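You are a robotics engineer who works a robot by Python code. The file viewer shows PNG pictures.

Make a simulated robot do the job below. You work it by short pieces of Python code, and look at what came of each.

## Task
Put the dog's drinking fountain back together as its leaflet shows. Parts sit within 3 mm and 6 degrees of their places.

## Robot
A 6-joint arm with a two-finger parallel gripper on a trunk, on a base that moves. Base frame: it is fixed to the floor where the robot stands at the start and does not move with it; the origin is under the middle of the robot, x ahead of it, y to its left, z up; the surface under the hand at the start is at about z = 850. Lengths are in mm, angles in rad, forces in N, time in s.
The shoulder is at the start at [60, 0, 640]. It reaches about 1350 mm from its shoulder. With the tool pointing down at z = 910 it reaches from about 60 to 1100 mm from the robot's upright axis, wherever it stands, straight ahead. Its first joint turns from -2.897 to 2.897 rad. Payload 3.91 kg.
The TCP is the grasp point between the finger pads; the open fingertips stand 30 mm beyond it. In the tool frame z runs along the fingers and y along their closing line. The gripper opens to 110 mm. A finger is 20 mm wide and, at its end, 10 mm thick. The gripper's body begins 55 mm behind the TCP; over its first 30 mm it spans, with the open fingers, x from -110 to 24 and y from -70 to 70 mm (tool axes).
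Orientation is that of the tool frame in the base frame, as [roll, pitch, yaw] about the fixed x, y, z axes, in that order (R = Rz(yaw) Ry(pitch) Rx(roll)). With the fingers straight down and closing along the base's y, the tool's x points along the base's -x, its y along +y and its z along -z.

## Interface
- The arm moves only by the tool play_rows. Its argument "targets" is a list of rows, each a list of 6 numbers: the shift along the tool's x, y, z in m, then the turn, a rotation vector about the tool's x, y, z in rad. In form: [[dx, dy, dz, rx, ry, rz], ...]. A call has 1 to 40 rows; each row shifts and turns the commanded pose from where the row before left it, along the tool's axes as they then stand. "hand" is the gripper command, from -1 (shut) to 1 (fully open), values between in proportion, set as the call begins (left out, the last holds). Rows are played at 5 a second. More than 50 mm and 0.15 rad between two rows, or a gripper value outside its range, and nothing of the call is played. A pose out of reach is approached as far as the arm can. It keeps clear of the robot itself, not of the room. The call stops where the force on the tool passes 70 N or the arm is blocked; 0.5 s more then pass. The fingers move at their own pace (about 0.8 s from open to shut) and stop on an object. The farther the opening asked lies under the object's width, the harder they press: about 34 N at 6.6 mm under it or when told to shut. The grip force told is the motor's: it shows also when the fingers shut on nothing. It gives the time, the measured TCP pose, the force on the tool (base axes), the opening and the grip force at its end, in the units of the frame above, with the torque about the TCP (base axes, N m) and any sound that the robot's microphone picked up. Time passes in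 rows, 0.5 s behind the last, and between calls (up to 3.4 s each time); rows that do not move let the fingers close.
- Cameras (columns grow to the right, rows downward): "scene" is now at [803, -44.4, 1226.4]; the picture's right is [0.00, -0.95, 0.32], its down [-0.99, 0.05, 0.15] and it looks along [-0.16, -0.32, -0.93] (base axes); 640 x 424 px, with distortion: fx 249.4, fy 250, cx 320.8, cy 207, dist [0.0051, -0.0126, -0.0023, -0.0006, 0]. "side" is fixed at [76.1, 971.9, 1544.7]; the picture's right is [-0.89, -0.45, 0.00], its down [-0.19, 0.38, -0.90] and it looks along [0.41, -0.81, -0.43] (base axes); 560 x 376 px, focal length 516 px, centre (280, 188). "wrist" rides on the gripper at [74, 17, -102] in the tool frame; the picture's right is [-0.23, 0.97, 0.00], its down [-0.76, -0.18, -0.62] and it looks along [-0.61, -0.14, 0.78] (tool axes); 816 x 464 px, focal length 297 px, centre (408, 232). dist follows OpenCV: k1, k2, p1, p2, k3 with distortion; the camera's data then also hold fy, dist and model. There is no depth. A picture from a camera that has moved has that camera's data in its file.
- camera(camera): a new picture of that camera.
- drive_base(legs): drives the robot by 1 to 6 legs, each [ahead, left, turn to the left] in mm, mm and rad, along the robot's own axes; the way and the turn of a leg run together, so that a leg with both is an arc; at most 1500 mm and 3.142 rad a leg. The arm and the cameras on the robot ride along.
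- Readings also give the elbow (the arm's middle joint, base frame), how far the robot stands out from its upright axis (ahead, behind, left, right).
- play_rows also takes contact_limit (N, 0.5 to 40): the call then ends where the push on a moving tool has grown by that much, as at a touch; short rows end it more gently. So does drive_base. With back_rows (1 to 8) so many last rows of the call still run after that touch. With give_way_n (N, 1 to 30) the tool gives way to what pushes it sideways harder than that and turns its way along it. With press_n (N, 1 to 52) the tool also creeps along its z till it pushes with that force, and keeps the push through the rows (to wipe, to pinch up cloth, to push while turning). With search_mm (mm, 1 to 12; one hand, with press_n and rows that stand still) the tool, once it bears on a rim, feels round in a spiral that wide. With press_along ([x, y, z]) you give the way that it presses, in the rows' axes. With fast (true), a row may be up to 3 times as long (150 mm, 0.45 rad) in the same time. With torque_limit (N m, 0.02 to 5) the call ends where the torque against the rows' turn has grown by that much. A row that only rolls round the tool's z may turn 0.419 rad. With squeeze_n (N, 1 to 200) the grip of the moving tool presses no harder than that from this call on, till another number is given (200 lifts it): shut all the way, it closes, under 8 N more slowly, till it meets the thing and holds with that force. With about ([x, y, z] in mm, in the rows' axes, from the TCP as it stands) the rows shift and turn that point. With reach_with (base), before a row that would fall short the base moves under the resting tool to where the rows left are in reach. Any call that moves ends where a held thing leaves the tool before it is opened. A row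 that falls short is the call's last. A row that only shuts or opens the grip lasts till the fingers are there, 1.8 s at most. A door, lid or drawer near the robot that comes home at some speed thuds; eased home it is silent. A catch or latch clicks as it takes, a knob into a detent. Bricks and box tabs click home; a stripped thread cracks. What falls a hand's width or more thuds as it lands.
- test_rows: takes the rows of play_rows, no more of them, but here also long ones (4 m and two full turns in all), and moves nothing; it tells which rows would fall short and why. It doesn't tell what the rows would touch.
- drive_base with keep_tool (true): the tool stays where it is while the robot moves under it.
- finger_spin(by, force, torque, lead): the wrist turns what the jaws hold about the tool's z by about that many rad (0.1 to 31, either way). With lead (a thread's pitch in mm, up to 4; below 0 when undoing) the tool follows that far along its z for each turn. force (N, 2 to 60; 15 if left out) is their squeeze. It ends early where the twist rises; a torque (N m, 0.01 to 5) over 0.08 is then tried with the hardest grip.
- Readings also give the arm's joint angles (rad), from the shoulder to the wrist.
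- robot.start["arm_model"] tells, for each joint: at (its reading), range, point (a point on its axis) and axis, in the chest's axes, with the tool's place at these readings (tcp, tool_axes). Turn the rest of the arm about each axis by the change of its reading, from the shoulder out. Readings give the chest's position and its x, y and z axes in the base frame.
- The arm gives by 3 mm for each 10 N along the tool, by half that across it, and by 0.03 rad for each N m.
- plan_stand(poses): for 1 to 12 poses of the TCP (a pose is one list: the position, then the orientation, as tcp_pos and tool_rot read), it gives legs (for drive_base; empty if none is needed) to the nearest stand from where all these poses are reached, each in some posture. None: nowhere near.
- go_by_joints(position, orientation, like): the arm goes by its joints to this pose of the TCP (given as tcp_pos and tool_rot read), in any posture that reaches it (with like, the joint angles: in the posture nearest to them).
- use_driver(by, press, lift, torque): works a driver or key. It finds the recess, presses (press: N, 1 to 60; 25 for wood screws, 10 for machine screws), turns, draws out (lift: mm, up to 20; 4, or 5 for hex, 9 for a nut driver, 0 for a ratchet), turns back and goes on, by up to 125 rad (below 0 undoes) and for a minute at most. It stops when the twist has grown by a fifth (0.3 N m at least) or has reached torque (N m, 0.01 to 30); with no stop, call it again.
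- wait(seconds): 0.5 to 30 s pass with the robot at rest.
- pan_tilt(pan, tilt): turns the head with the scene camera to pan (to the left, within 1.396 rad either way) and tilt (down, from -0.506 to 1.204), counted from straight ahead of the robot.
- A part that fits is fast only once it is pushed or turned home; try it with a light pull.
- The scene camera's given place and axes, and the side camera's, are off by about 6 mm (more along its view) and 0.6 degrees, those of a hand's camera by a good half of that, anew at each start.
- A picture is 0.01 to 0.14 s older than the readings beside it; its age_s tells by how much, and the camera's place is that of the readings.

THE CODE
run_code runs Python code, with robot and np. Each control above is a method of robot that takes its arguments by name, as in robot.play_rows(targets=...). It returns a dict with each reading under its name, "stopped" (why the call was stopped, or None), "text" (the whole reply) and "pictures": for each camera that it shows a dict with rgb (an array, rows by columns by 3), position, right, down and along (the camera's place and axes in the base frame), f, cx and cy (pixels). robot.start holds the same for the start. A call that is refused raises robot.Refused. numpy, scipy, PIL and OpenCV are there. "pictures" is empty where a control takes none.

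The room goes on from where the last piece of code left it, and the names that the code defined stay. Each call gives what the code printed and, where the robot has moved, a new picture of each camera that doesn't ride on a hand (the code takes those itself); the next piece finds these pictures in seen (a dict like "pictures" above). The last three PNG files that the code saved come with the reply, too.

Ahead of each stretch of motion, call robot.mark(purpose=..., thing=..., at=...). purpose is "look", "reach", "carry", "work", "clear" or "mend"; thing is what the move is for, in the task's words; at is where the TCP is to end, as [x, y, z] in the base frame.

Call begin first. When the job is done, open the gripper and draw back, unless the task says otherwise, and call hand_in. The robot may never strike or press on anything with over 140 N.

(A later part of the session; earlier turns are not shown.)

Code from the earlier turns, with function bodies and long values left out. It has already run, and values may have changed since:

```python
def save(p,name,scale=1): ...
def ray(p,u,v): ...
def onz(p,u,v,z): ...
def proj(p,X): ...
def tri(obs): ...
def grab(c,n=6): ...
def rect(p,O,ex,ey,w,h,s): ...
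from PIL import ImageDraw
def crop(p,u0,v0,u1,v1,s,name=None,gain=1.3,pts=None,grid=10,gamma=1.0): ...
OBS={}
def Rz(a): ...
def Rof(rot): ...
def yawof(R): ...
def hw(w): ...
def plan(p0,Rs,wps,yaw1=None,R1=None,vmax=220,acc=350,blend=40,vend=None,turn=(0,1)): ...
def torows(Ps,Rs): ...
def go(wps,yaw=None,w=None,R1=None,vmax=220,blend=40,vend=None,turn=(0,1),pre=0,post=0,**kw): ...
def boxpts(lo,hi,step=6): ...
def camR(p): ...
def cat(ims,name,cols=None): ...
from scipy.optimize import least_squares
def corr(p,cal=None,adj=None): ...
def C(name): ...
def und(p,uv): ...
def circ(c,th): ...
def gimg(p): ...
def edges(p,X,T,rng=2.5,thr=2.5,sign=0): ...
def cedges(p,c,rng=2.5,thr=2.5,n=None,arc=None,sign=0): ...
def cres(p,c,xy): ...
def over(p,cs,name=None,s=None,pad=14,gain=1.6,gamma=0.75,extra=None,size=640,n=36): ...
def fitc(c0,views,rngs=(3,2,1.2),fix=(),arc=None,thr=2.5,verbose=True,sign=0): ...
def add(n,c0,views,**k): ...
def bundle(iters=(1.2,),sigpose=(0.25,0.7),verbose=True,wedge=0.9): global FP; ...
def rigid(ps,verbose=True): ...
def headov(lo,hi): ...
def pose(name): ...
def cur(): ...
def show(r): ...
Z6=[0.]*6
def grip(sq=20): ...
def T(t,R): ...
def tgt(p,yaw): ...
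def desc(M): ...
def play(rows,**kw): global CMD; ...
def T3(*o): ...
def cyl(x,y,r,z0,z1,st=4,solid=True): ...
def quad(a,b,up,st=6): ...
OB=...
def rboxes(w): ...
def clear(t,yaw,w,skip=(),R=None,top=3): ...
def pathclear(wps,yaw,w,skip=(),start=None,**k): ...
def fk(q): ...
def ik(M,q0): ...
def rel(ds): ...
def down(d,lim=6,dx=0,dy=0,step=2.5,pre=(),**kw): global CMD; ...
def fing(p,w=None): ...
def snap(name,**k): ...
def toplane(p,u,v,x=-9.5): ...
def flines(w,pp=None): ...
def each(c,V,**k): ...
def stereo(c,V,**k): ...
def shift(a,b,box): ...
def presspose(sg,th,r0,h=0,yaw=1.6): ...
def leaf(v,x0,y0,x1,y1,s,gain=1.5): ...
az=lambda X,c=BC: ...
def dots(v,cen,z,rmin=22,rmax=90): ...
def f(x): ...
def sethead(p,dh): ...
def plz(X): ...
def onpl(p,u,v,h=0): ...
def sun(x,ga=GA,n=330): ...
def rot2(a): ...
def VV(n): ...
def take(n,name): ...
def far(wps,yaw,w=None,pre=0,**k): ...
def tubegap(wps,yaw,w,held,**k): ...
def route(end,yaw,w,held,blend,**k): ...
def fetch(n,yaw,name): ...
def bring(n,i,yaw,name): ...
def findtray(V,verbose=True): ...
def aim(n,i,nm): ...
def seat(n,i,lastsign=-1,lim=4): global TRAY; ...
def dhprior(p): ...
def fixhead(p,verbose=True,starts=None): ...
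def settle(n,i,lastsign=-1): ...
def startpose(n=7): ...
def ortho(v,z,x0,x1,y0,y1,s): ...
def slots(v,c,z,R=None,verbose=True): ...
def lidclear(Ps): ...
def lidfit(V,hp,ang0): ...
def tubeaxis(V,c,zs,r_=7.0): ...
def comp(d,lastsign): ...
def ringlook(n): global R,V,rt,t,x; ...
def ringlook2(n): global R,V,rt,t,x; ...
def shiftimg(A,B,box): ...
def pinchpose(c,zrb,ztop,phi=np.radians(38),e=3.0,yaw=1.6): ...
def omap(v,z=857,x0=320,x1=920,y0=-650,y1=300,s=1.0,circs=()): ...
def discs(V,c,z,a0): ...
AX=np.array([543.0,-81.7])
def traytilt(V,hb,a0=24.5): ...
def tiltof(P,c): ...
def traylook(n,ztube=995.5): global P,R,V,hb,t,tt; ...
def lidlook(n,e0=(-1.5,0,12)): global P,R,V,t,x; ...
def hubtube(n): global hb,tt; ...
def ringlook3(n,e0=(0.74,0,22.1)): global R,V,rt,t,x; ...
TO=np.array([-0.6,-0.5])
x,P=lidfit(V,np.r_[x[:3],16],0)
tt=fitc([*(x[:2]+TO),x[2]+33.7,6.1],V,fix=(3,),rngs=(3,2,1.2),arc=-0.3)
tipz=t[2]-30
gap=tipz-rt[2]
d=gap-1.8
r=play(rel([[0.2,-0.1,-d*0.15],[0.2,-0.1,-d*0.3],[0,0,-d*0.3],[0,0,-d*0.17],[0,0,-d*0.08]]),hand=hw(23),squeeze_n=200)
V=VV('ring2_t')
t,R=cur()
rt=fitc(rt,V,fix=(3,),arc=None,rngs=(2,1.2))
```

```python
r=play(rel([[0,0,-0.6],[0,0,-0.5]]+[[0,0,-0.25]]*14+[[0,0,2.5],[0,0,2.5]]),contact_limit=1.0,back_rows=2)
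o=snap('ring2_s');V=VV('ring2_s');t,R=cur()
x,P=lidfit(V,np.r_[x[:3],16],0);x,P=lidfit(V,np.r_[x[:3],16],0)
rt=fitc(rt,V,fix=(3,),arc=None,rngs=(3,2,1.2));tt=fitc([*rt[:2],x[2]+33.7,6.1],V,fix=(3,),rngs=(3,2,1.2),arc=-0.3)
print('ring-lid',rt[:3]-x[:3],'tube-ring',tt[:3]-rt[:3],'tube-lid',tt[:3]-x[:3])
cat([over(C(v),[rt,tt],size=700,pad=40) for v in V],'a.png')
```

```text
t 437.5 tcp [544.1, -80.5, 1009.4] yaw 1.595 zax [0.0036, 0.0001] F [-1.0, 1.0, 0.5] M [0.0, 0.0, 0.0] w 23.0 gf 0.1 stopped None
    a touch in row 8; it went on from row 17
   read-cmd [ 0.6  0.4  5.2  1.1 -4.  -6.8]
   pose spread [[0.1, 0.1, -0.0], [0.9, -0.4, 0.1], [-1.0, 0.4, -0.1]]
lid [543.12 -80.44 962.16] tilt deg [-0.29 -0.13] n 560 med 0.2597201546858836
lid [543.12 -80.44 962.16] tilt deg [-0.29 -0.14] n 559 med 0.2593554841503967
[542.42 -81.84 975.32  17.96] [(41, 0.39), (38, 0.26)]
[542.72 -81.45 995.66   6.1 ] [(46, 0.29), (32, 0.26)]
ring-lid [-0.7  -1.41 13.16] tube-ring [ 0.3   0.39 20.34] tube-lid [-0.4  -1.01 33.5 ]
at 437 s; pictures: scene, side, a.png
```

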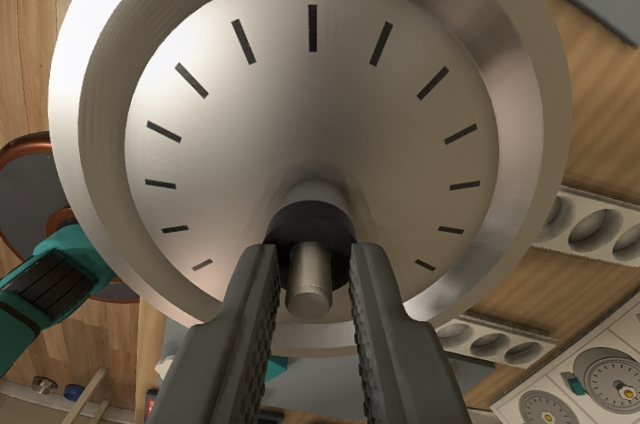

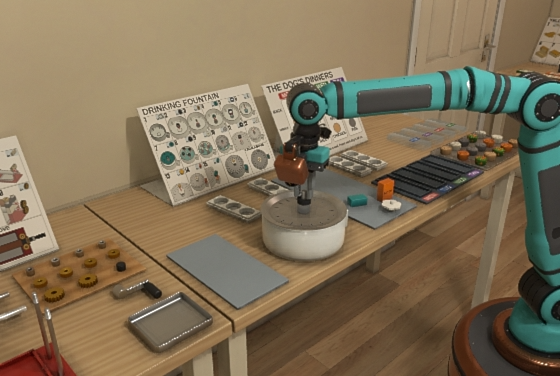

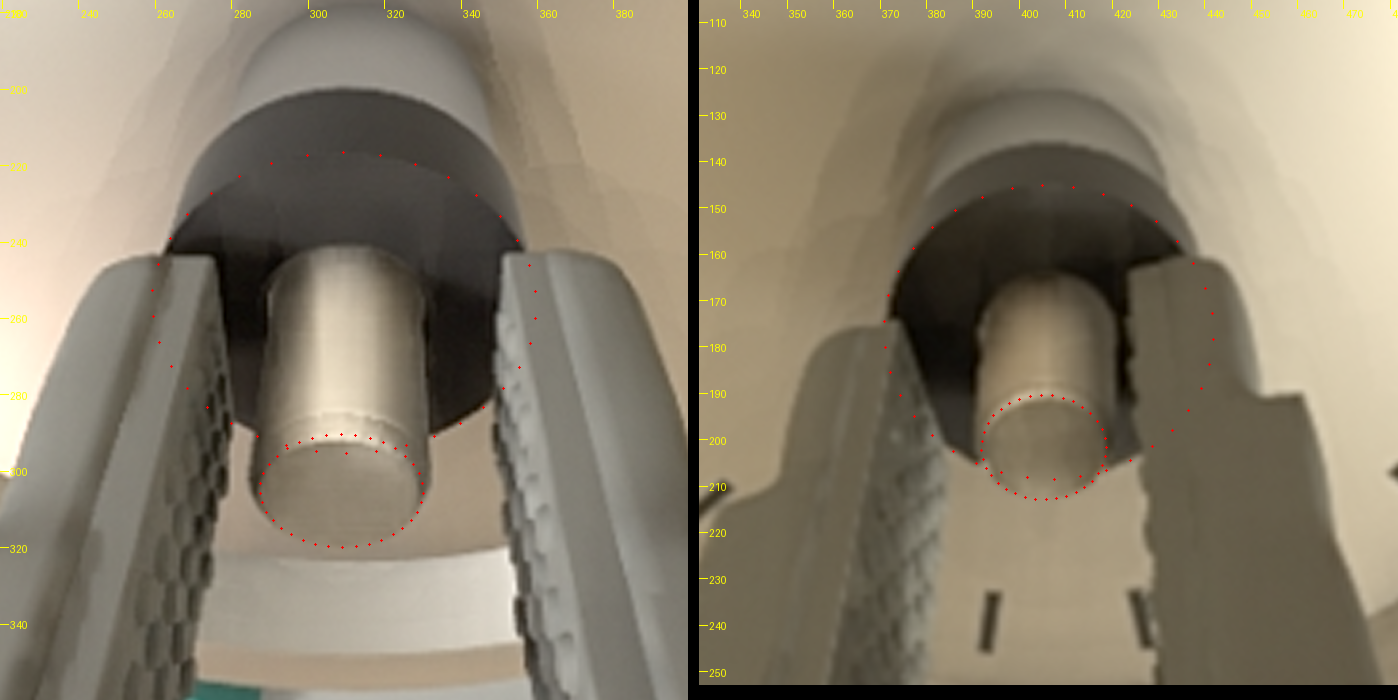

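```python
print(r['text']);print([k for k in r.keys()])
for n in ('ring2_d','ring2_t','ring2_s','rw0','rw2','rw3','ring_p4'):
    V_=VV(n);c0={'rw0':[545.2,-80.8,961.7],'ring2_d':[543.5,-80,961.8],'ring2_t':[543.8,-81,961.8],'ring2_s':x[:3]}.get(n,[542.3,-81.4,961.6])
    import io,contextlib
    with contextlib.redirect_stdout(io.StringIO()):
        x_,_=lidfit(V_,np.r_[c0,16],0);x_,_=lidfit(V_,np.r_[x_[:3],16],0)
    a=fitc([*x_[:2],x_[2]+13.1,17.96],V_,fix=(3,),rngs=(4,3,2,1.2),verbose=False)
    b=fitc([*a[:2],x_[2]+33.7,6.0],V_,fix=(3,),rngs=(3,2,1.2),verbose=False,arc=-0.3)
    c=fitc([*a[:2],a[2]-11.9,17.96],V_,fix=(3,),rngs=(2,1.2),verbose=False,arc=0.4)
    print(n,'ring-lid',np.round(a[:3]-x_[:3],2),'tube-ring',np.round(b[:3]-a[:3],2),'bottom-lid',np.round(c[:3]-x_[:3],2))
```

```text
time: 437.5
tcp_pos: [544.1, -80.5, 1009.4]
tool_rot: [-3.138, 0.0, -1.547]
ft_force: [-1.0, 1.0, 0.5]
moment: [0.0, 0.0, 0.0]
gripper_width: 23.0
gripper_force: 0.1
joint angles: [-0.565, 0.213, 0.0, 1.428, -0.002, 1.494, -1.038]
elbow: [69.9, -373.9, 1209.0]
joints allow a turn about the tool's z of: [4.014, -1.92]
a touch in row 8; it went on from row 17
robot x, y, heading: [-131.6, -460.3, -0.01]
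stands out: [730.0, 305.0, 499.0, 305.0]
chest position: [-68.9, -461.0, 638.9]
chest axes: [[0.9999, -0.0103, -0.0036], [0.0103, 0.9999, -0.0017], [0.0036, 0.0016, 1.0]]
head pan, tilt: [-0.002, 0.497]
['stopped', 'text', 'time', 'tcp_pos', 'tool_rot', 'ft_force', 'moment', 'gripper_width', 'gripper_force', 'joint angles', 'elbow', "joints allow a turn about the tool's z of", 'a touch in row 8; it went on from row 17', 'robot x, y, heading', 'stands out', 'chest position', 'chest axes', 'head pan, tilt', 'pictures']
ring2_d ring-lid [-0.81 -1.3  12.82] tube-ring [-0.26  0.61 21.25] bottom-lid [-0.72 -1.23  1.52]
ring2_t ring-lid [-0.6  -1.23 12.78] tube-ring [-0.02  0.5  21.09] bottom-lid [-0.68 -1.14  1.28]
ring2_s ring-lid [-0.7  -1.41 13.16] tube-ring [ 0.19  0.43 20.55] bottom-lid [-0.59 -1.25  1.22]
rw0 ring-lid [-0.56 -0.86 13.4 ] tube-ring [ 0.16  0.14 20.32] bottom-lid [-0.51 -0.78  1.56]
rw2 ring-lid [ 1.3  -0.15 12.75] tube-ring [-0.17  0.11 21.1 ] bottom-lid [ 1.43 -0.15  1.23]
rw3 ring-lid [ 1.31  0.17 12.85] tube-ring [-0.31 -0.6  20.83] bottom-lid [1.29 0.03 1.06]
ring_p4 ring-lid [ 0.08  0.36 13.43] tube-ring [-0.05  0.08 20.36] bottom-lid [0.06 0.34 1.5 ]
at 437 s; pictures: none, as the robot has not moved
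```

```python
e=R.T@(rt[:3]-t);print(e);g=e[2]-30+0.3
r=play(rel([[-0.3,-0.1,-(g-1.2)/2]]*2+[[0,0,-0.3]]*14+[[0,0,2.5],[0,0,2.5]]),contact_limit=1.5,back_rows=2)
def ringcheck(n):
    global V,t,R,x,rt,tt
    o=snap(n);V=VV(n);t,R=cur()
    x,P=lidfit(V,np.r_[x[:3],16],0);x,P=lidfit(V,np.r_[x[:3],16],0)
    rt=fitc([*x[:2]+TO,x[2]+13.1,17.96],V,fix=(3,),arc=None,rngs=(3,2,1.2));tt=fitc([*rt[:2],x[2]+33.7,6.0],V,fix=(3,),rngs=(3,2,1.2),arc=-0.3)
    print('ring-lid',rt[:3]-x[:3],'tube-ring',tt[:3]-rt[:3],'tube-lid',tt[:3]-x[:3])
    cat([over(C(v),[rt,tt],size=700,pad=40) for v in V],'a.png')
ringcheck('ring2_s2')
```

```text
[ 1.18  1.7  34.1 ]
t 441.3 tcp [542.9, -82.2, 1010.7] yaw 1.595 zax [0.0036, 0.0001] F [0.0, -0.2, -0.2] M [0.02, -0.02, 0.0] w 23.0 gf 0.0 stopped None
    a touch in row 13; it went on from row 17
    heard: snap
   read-cmd [ 0.  -1.2  8.9  1.1 -4.  -6.8]
   pose spread [[0.5, -0.7, 0.1], [0.2, 0.1, -0.6], [-0.7, 0.6, 0.5]]
lid [543.45 -80.79 962.76] tilt deg [-0.39 -0.04] n 575 med 0.23913140170627345
lid [543.5  -80.8  962.77] tilt deg [-0.39 -0.01] n 577 med 0.23876214158742728
[542.86 -81.79 976.18  17.96] [(41, 0.11), (46, 0.28)]
[542.9  -81.98 996.44   6.  ] [(48, 0.25), (30, 0.47)]
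ring-lid [-0.64 -0.99 13.42] tube-ring [ 0.04 -0.19 20.26] tube-lid [-0.6  -1.19 33.67]
at 441 s; pictures: scene, side, a.png
```

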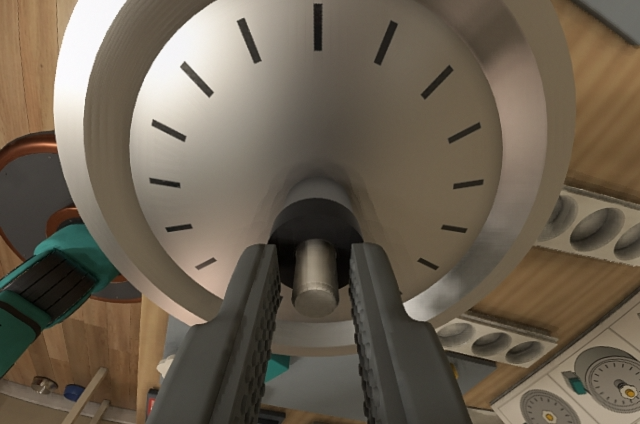

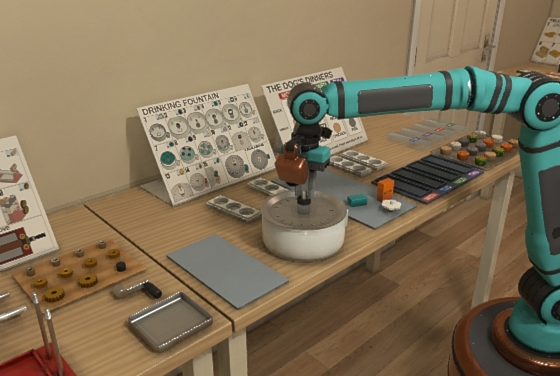

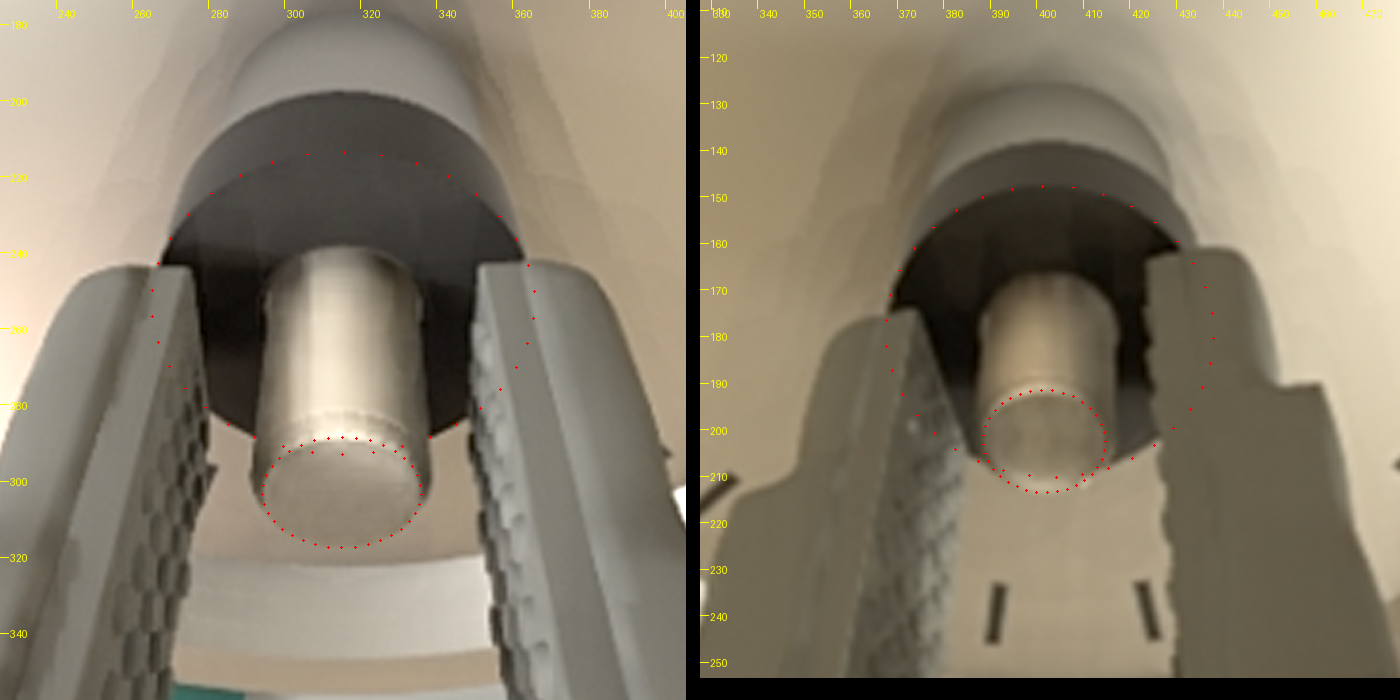

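```python
LX=x.copy()
FL=np.array([386,-339,881.])
def viewsof(X,maxd=420):
    res=[]
    for k in OBS:
        if k.endswith('_si'): continue
        p=C(k);d=X-np.array(p['position']);z=d@np.array(p['along'])
        if z<40 or np.linalg.norm(d)>maxd or z/np.linalg.norm(d)<0.55: continue
        q=proj(p,X);h,w=p['rgb'].shape[:2]
        if 15<q[0]<w-15 and 15<q[1]<h-15: res.append((round(float(np.linalg.norm(d))),k))
    return sorted(res)
vs=viewsof(FL);print(vs)
ims=[]
for k in ['dr_wr','tp_h_sc','tr3_p4_sc','lid_p3_sc','pump_h_sc','sl_h_sc']:
    im=over(C(k),[[*FL,25],[386,-339,858,12],[386,-339,892,4]],size=480,pad=14,n=4);ImageDraw.Draw(im).text((200,460),k);ims.append(im)
cat(ims,'a.png',3)
cat([leaf('pin1_sc',*b,8,1.9) for b in ((335,115,405,200),(5,200,75,295),(72,200,140,295),(138,200,210,295))],'b.png')
cat([leaf('pin1_sc',205,200,410,295,7,1.9)],'c.png')
```

```text
[(250, 'pump_h_sc'), (345, 'k4_s_wr'), (355, 'w3_s_wr'), (360, 'k4_p_wr'), (361, 'w3_p2_wr'), (361, 'w3_p_wr'), (362, 'k1_s_wr'), (363, 'dr_wr'), (365, 'lid_p3_sc'), (365, 'w1_s_wr'), (373, 'cov_h_wr'), (373, 'w1_p2_wr'), (375, 'lid3_p6_sc'), (375, 'w1_p_wr'), (377, 'k1_p_wr'), (379, 'lid_p2_sc'), (381, 'ring_t3_sc'), (381, 'rw0_sc'), (381, 'rw1_sc'), (382, 'rw2_sc'), (382, 'rw3_sc'), (383, 'ring_p4_sc'), (384, 'lid3_p3_sc'), (384, 'lid3_p5_sc'), (384, 'ring_t1_sc'), (385, 'lid3_p4_sc'), (386, 'ring_t2_sc'), (387, 'lid3_p2_sc'), (387, 'pt0_sc'), (387, 'pt2_sc'), (388, 'pt1_sc'), (389, 'ring2_s2_sc'), (389, 'ring2_t_sc'), (390, 'ring2_s_sc'), (390, 'tr_p2_sc'), (393, 'cv2_p_sc'), (393, 'cv_fix_sc'), (393, 'tr3_p3_sc'), (394, 'tr3_p2_sc'), (395, 'lid_p_sc'), (396, 'ring_p3_sc'), (397, 'ring_p2_sc'), (398, 'ring2_d_sc'), (398, 'ring2_p2_sc'), (399, 'k3_p_sc'), (399, 'tp_h_sc'), (402, 'ring2_p_sc'),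 (405, 'lid3_p_sc'), (405, 'w4_p_sc'), (407, 'tr_p_sc'), (410, 'ring_p_sc'), (415, 'tr2_up_sc'), (415, 'tr3_p_sc')]
at 441 s; pictures: a.png, c.png
```

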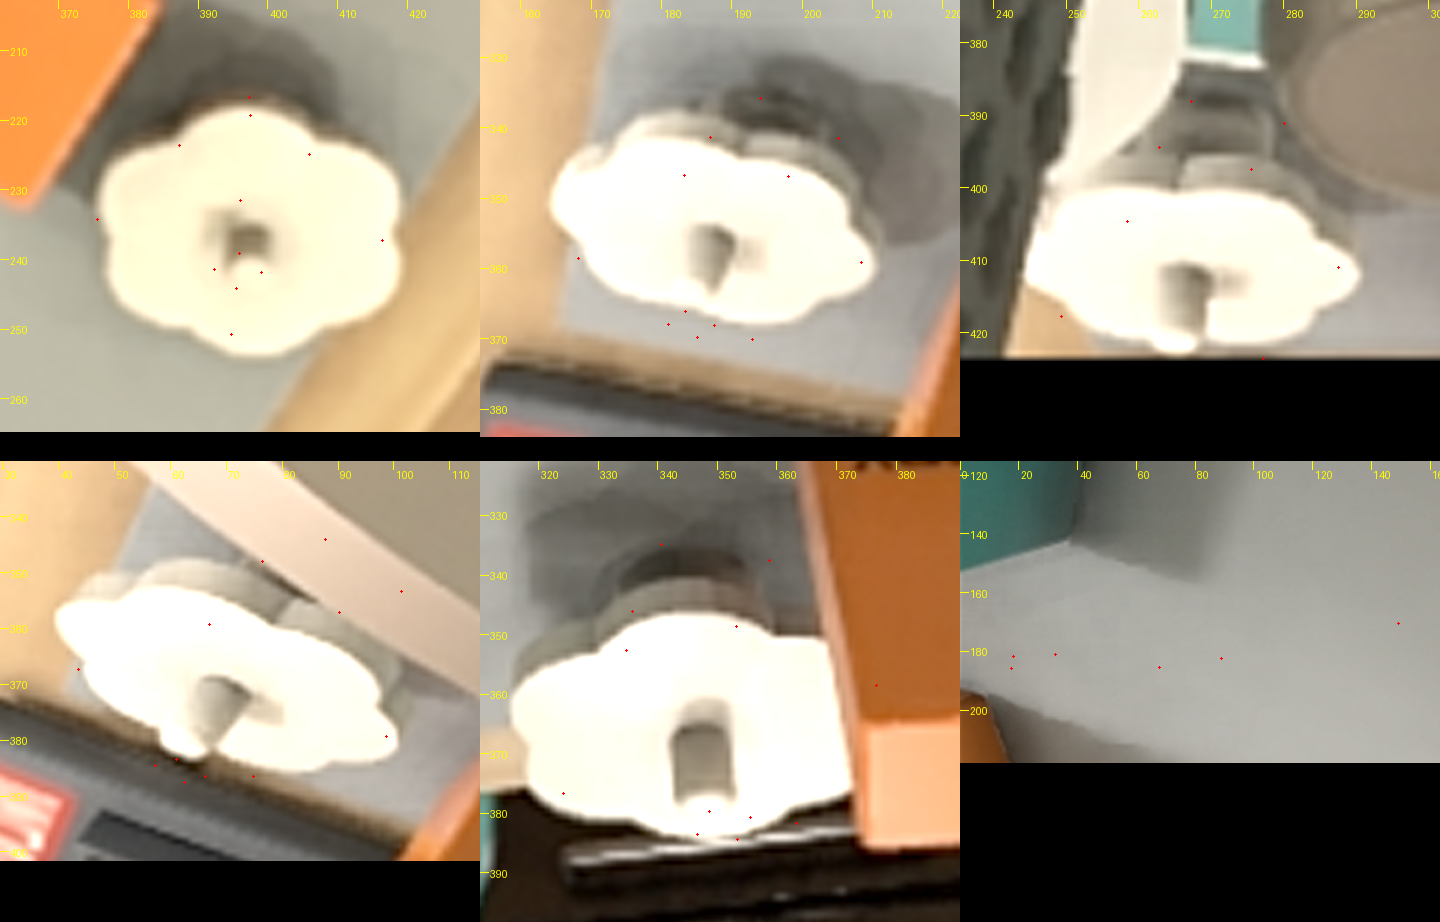

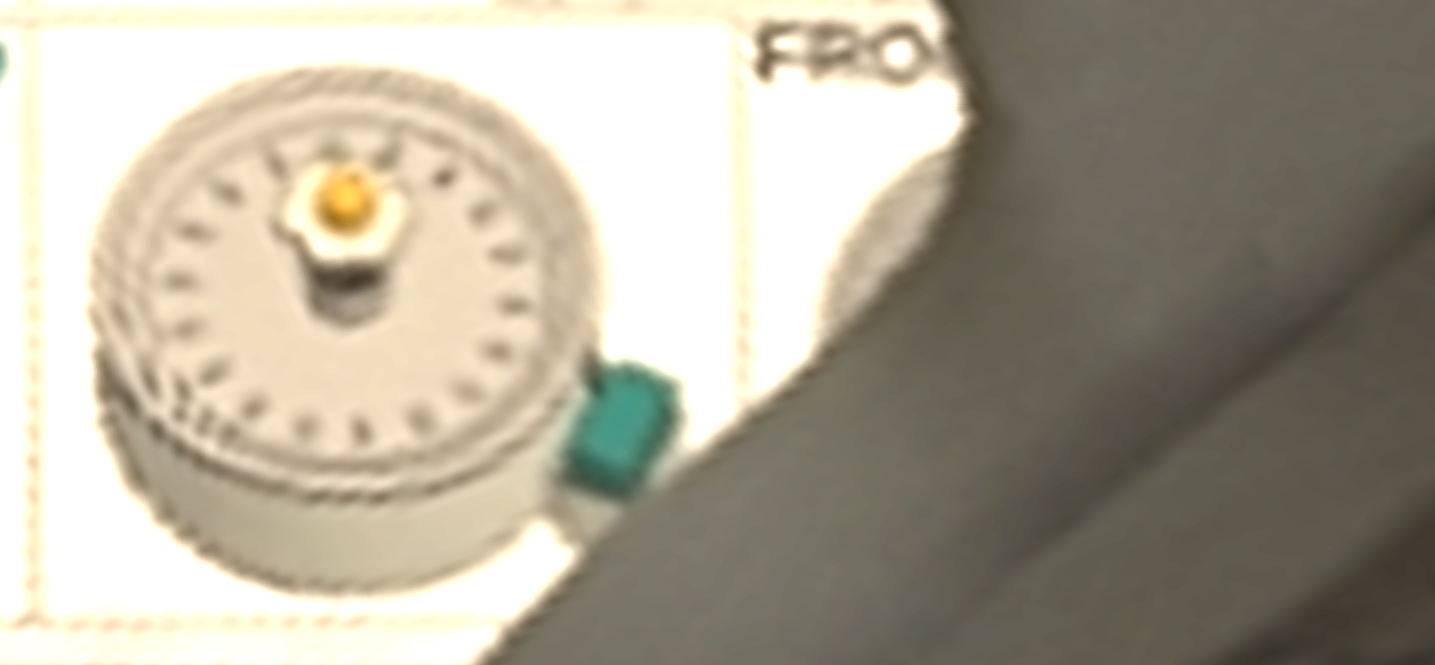

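```python
X=T3(('dr_wr',396.5,241.8),('pump_h_sc',348.5,379.5),('lid_p3_sc',62.5,380.5),('tr3_p4_sc',264.5,421))
def flowerfit(views,c0,a0=None,verbose=True,Rp=16.5,rp=11,fix=()):
    """six round petals: centre x,y, top z, turn, petal centre radius, petal radius"""
    ps=[C(v) for v in views];u=np.radians(np.linspace(-50,50,11))
    def pts(q,d=0):
        o=[]
        for k in range(6):
            a=q[3]+k*np.pi/3;o.append(np.stack([q[0]+q[4]*np.cos(a)+q[5]*np.cos(a+u+d),q[1]+q[4]*np.sin(a)+q[5]*np.sin(a+u+d),0*u+q[2]],1))
        return np.concatenate(o)
    q=np.r_[c0[:3],a0,Rp,rp];q0=q.copy();fr=[i for i in range(6) if i not in fix]
    for rng in (3,2,1.2):
        Xp=pts(q);Tn=pts(q,0.01)-Xp;Tn/=np.linalg.norm(Tn,axis=1,keepdims=True);E=[edges(p,Xp,Tn,rng,2) for p in ps]
        def f(z):
            qq=q.copy();qq[fr]=z;Xp=pts(qq);Tn=pts(qq,0.01)-Xp;o=[]
            for p,(e,ok,b) in zip(ps,E):
                uv=proj(p,Xp);tt=proj(p,Xp+Tn)-uv;tt/=np.linalg.norm(tt,axis=1,keepdims=True);d=e-uv;o.append((d[:,0]*tt[:,1]-d[:,1]*tt[:,0])[ok])
            return np.concatenate(o+[(z-q0[fr])*0.02])
        so=least_squares(f,q[fr],loss='cauchy',f_scale=0.35,x_scale=np.array([1,1,1,.05,1,1])[fr]);q[fr]=so.x
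    if verbose: print('flower',q[:3],'turn',np.degrees(q[3]),'R,r',q[4:],len(so.fun),np.median(np.abs(so.fun)))
    return q,pts(q)
im=omap('dr_wr',879,340,540,-450,-280,4);im2=omap('dr_wr',858,340,540,-450,-280,4);im3=omap('dr_sc',858,340,540,-450,-280,4);cat([im,im2,im3],'a.png')
cat([leaf(v,*b,7,1.7) for v in ('pin1_sc','lid3_p_sc') for b in ((335,115,405,200),(5,200,75,295),(72,200,140,295),(138,200,210,295))],'b.png',4)
```

```text
[ 384.72 -336.08  888.74] [ 0.3 -0.  -0.3  0.   0.1 -0.5  0.3  0.4]
at 441 s; pictures: none, as the robot has not moved
```

View /workdir/runs/start0/a.png

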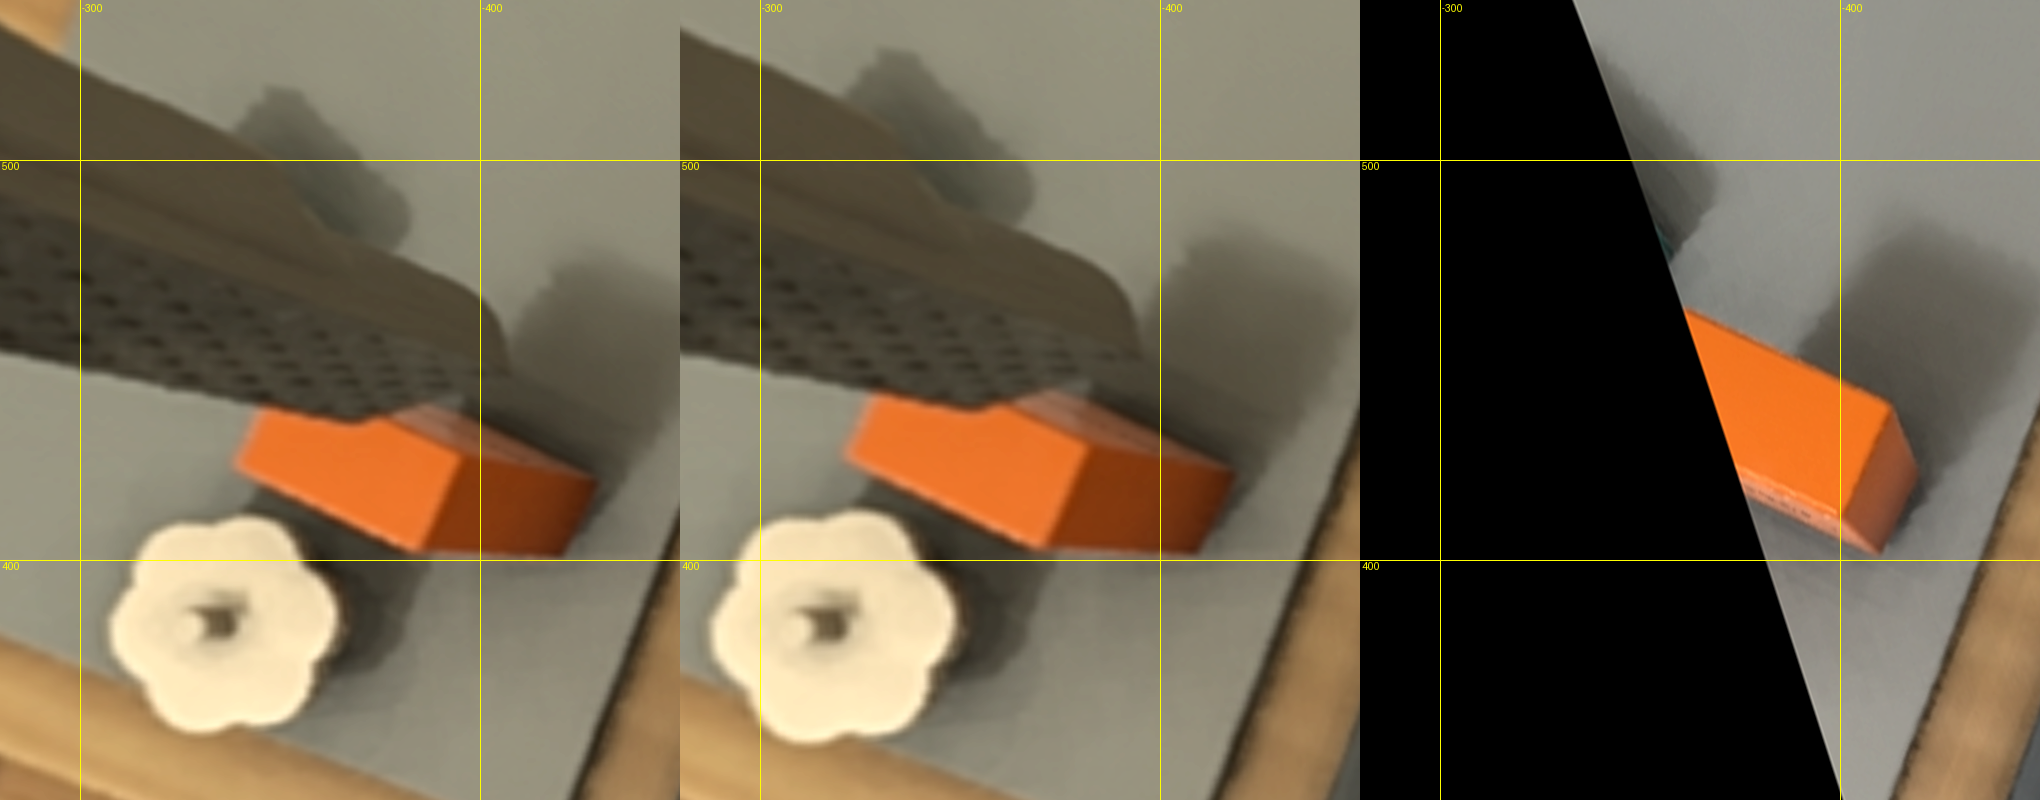

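View /workdir/runs/start0/b.png

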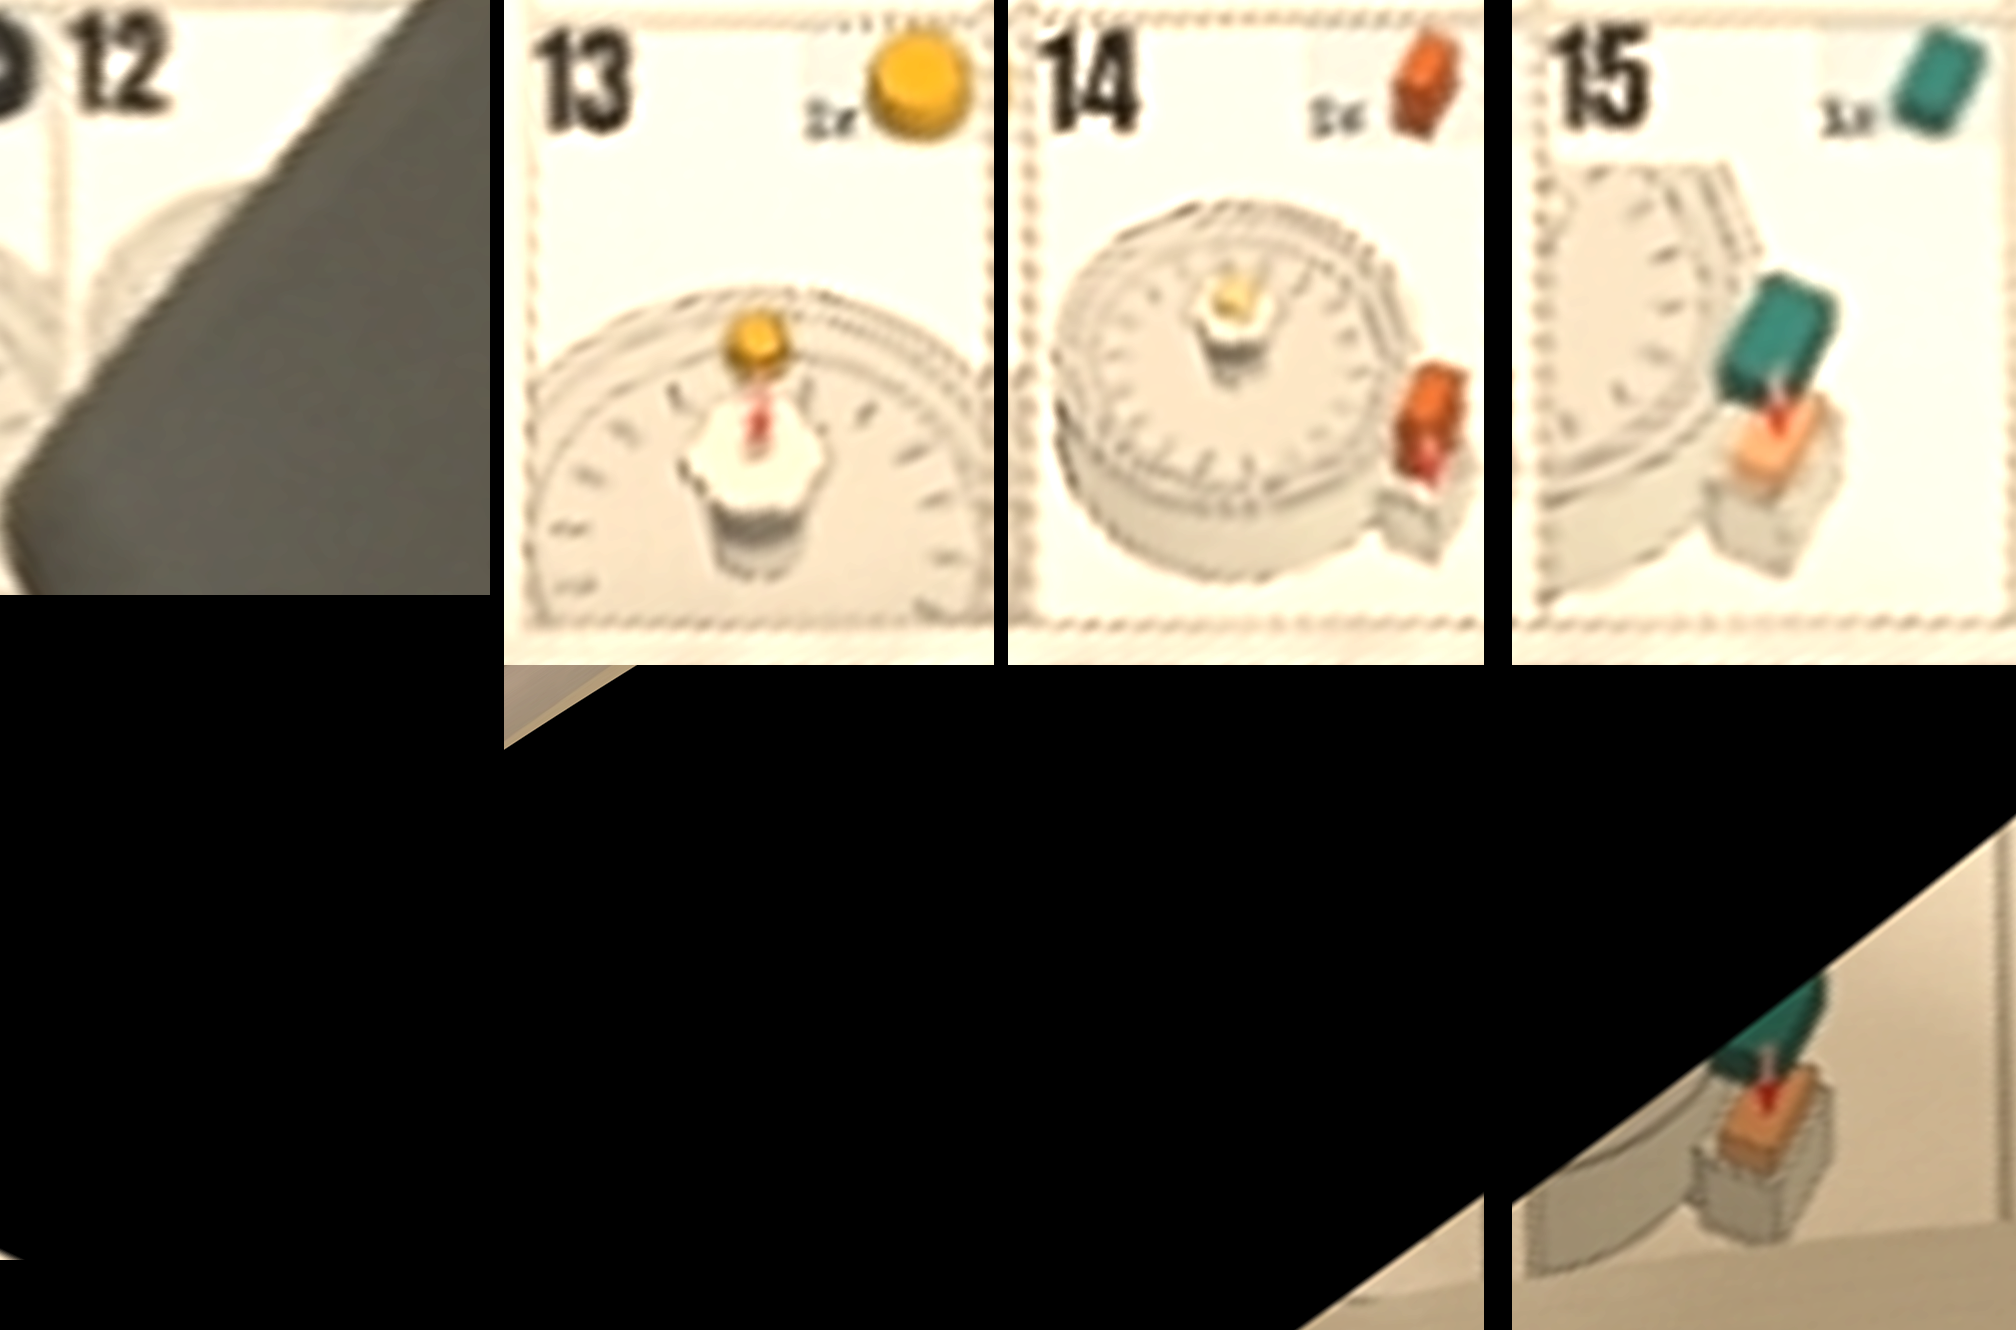

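```python
FL=np.array([384.7,-336.1])
def boxpts(c,ang,a,b,z0,z1,st=3):
    u=np.array([np.cos(ang),np.sin(ang)]);v=np.array([-u[1],u[0]])
    return np.array([[*(np.array(c)+i*u+j*v),z] for i in np.linspace(-a/2,a/2,int(a/st)+1) for j in np.linspace(-b/2,b/2,int(b/st)+1) for z in np.linspace(z0,z1,int((z1-z0)/st)+1)])
OB['bat']=boxpts([421,-393.4],np.radians(66),46,24,858,919);OB['flower']=cyl(*FL,28,858,878)
OB['lid']=np.concatenate([cyl(*AX,108.2,945,947.2,solid=False),cyl(*AX,98,945,947.2,solid=False),cyl(*AX,86,936,938),cyl(*AX,18,940,975)]);OB.pop('pumpasm',None)
t,R=cur();wps=[[t[0],t[1],1052],[FL[0],FL[1],1030],[FL[0],FL[1],914]];kw=dict(blend=[12,80],vmax=210,vend=(25,8))
pathclear(wps,1.6,30,**kw)
robot.mark(purpose='reach',thing='flower',at=[384.7,-336.1,909])
r=play(rel([[0,0,5],[0,0,11],[0,0,10],[0,0,5]]),hand=hw(30))
t,R=cur();r=go([[t[0]-6,t[1]-10,1050],[FL[0],FL[1],1030],[FL[0],FL[1],914]],yaw=1.6,blend=[8,80],vmax=210,vend=(25,8))
o=snap('fl_g0');V=VV('fl_g0');t,R=cur()
q,P=flowerfit(V,[*FL,877.5],np.radians(33));q,P=flowerfit(V,q[:3],q[3],Rp=q[4],rp=q[5])
pg=fitc([*q[:2],888.7,3.8],V,rngs=(3,2,1.2));print('flower in tool',R.T@(q[:3]-t),'peg',R.T@(pg[:3]-t))
cat([over(C(v),[pg],size=800,pad=30,extra=P,gain=1.1) for v in V],'a.png');save(OBS['fl_g0_wr'],'b.png',1.6)
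```

```text
path clearance [((6.0, 'flower', 'f1'), 14), ((7.4, 'tubeasm', 'f2'), 0), ((7.4, 'tubeasm', 'f2'), 0)] rows 15
t 442.6 tcp [542.4, -80.8, 1041.3] yaw 1.594 zax [0.0016, -0.001] F [-0.2, 0.1, -0.7] M [0.01, -0.03, 0.0] w 30.1 gf 0.0 stopped None
   read-cmd [-0.5  0.4  8.5 -0.9 -5.1 -7.8]
t 445.8 tcp [387.2, -338.3, 913.9] yaw 1.604 zax [0.0004, 0.005] F [-0.8, 1.3, -0.3] M [0.01, -0.02, -0.01] w 30.1 gf 0.0 stopped None
   read-cmd [-0.1 -1.2  9.9 -0.5 -0.1 -4.2]
   rows 14 miss [ 2.5 -2.2 -0.1]
   pose spread [[0.3, -1.1, 0.6], [0.3, -0.2, 0.1], [-0.6, 1.3, -0.8]]
flower [ 384.48 -336.    879.01] turn 36.740001922108654 R,r [14.83 13.22] 116 0.15262211633410416
flower [ 384.48 -336.    879.01] turn 36.75388871179761 R,r [14.83 13.23] 116 0.1627599509850881
[ 384.44 -336.06  888.38    3.8 ] [(27, 0.22), (19, 0.68)]
flower in tool [-1.16  2.42 34.24] peg [-1.13  2.47 24.88]
at 446 s; pictures: scene, side, a.png, b.png
```

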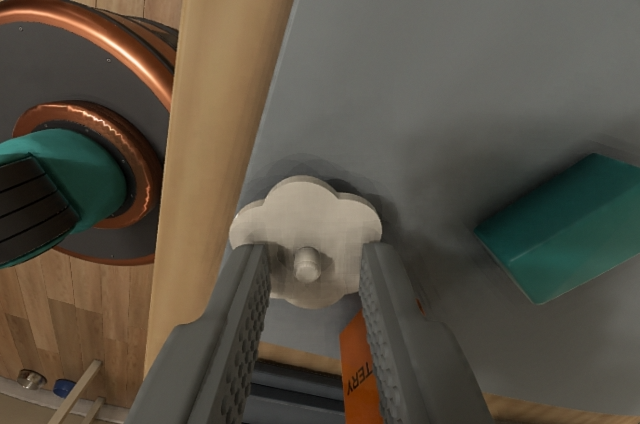

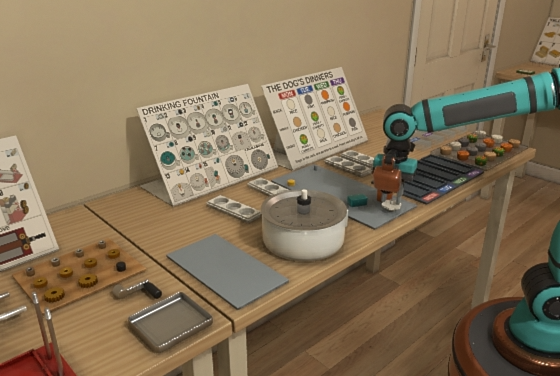

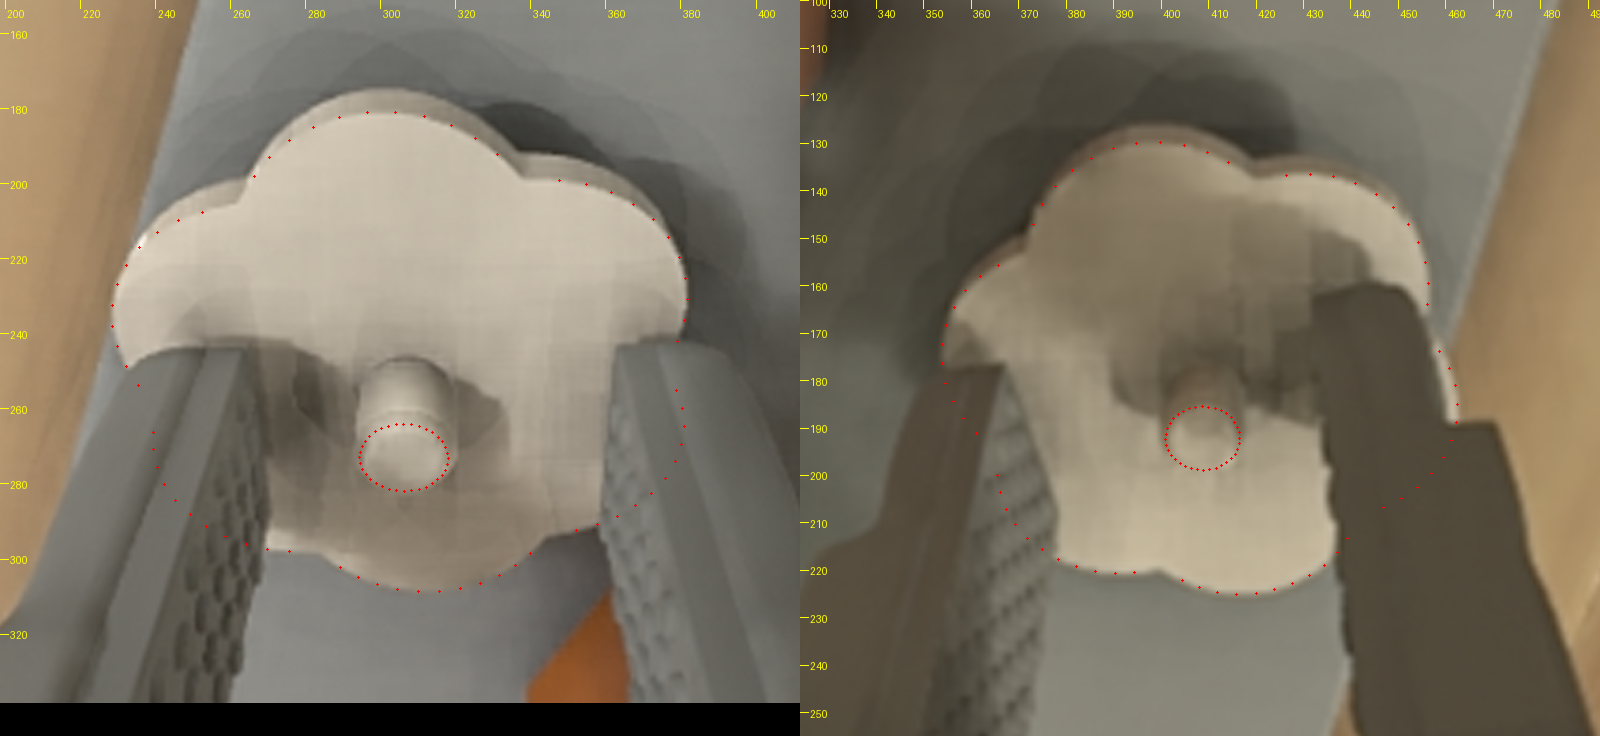

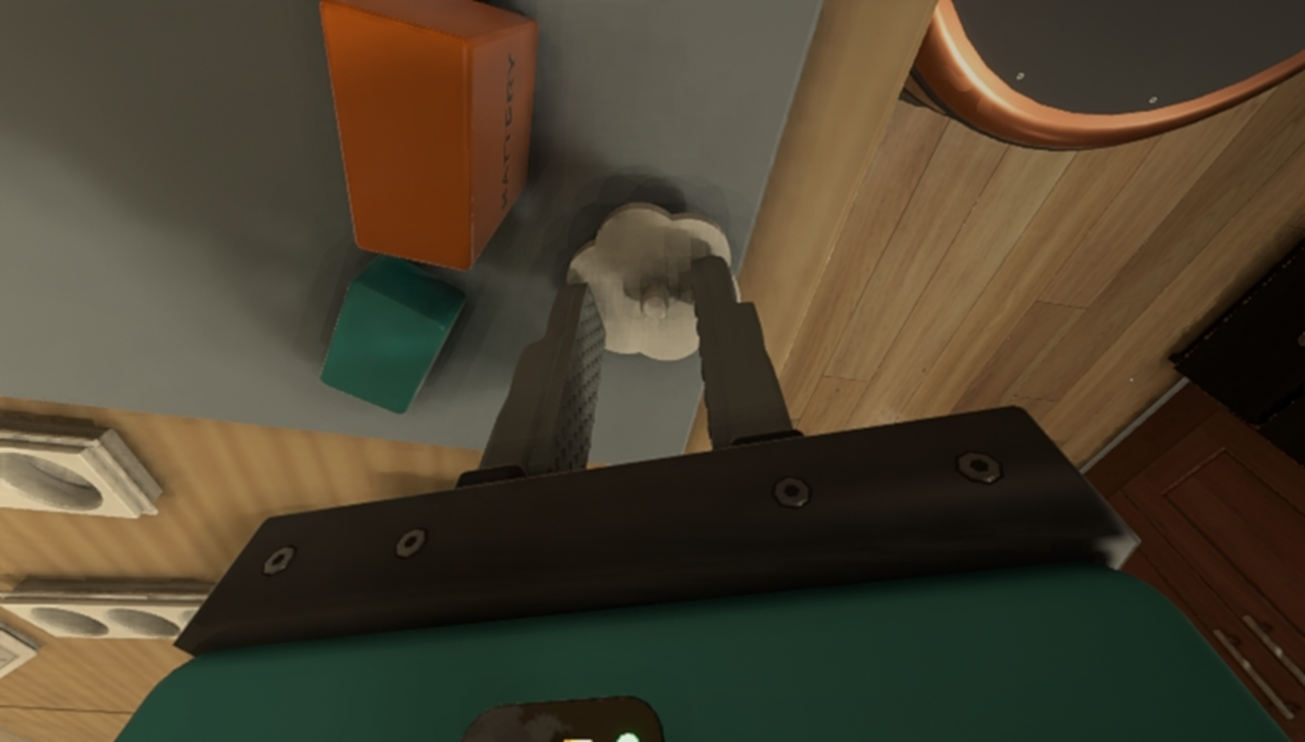

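```python
q0=q.copy();d=R@np.array([-1.14,2.44,3.0])
r=play(rel([d*0.4,d*0.4,d*0.2]),hand=hw(15));r=grip(10)
o=snap('fl_g1');V=VV('fl_g1');t,R=cur()
q,P=flowerfit(V,q[:3],q[3],Rp=q[4],rp=q[5],fix=(4,5));FE=R.T@(q[:3]-t);print('flower in tool',FE)
cat([over(C(v),[[*q[:3],4]],size=700,pad=30,extra=P,gain=1.1) for v in V],'a.png')
```

```text
t 446.7 tcp [384.2, -336.6, 910.3] yaw 1.604 zax [0.0004, 0.005] F [0.7, -0.2, 0.8] M [0.0, 0.0, -0.02] w 14.8 gf 0.0 stopped None
   read-cmd [-0.6 -0.6  9.3 -0.5 -0.1 -4.2]
t 447.8 tcp [383.4, -337.2, 910.8] yaw 1.604 zax [-0.0017, 0.0029] F [-0.3, 0.6, 0.3] M [-0.03, 0.06, -0.04] w 7.7 gf 22.0 stopped None
    mean force: [-0.03, 0.05, 0.34]
   read-cmd [-1.4 -1.2  9.8 -2.6 -2.2 -4.2]
   pose spread [[-0.3, -1.1, 0.5], [0.6, -0.2, 0.0], [-0.3, 1.3, -0.5]]
flower [ 383.46 -335.97  879.41] turn 36.651402445460775 R,r [14.83 13.23] 106 0.16738472423344053
flower in tool [-0.1   0.11 30.93]
at 448 s; pictures: scene, side, a.png
```

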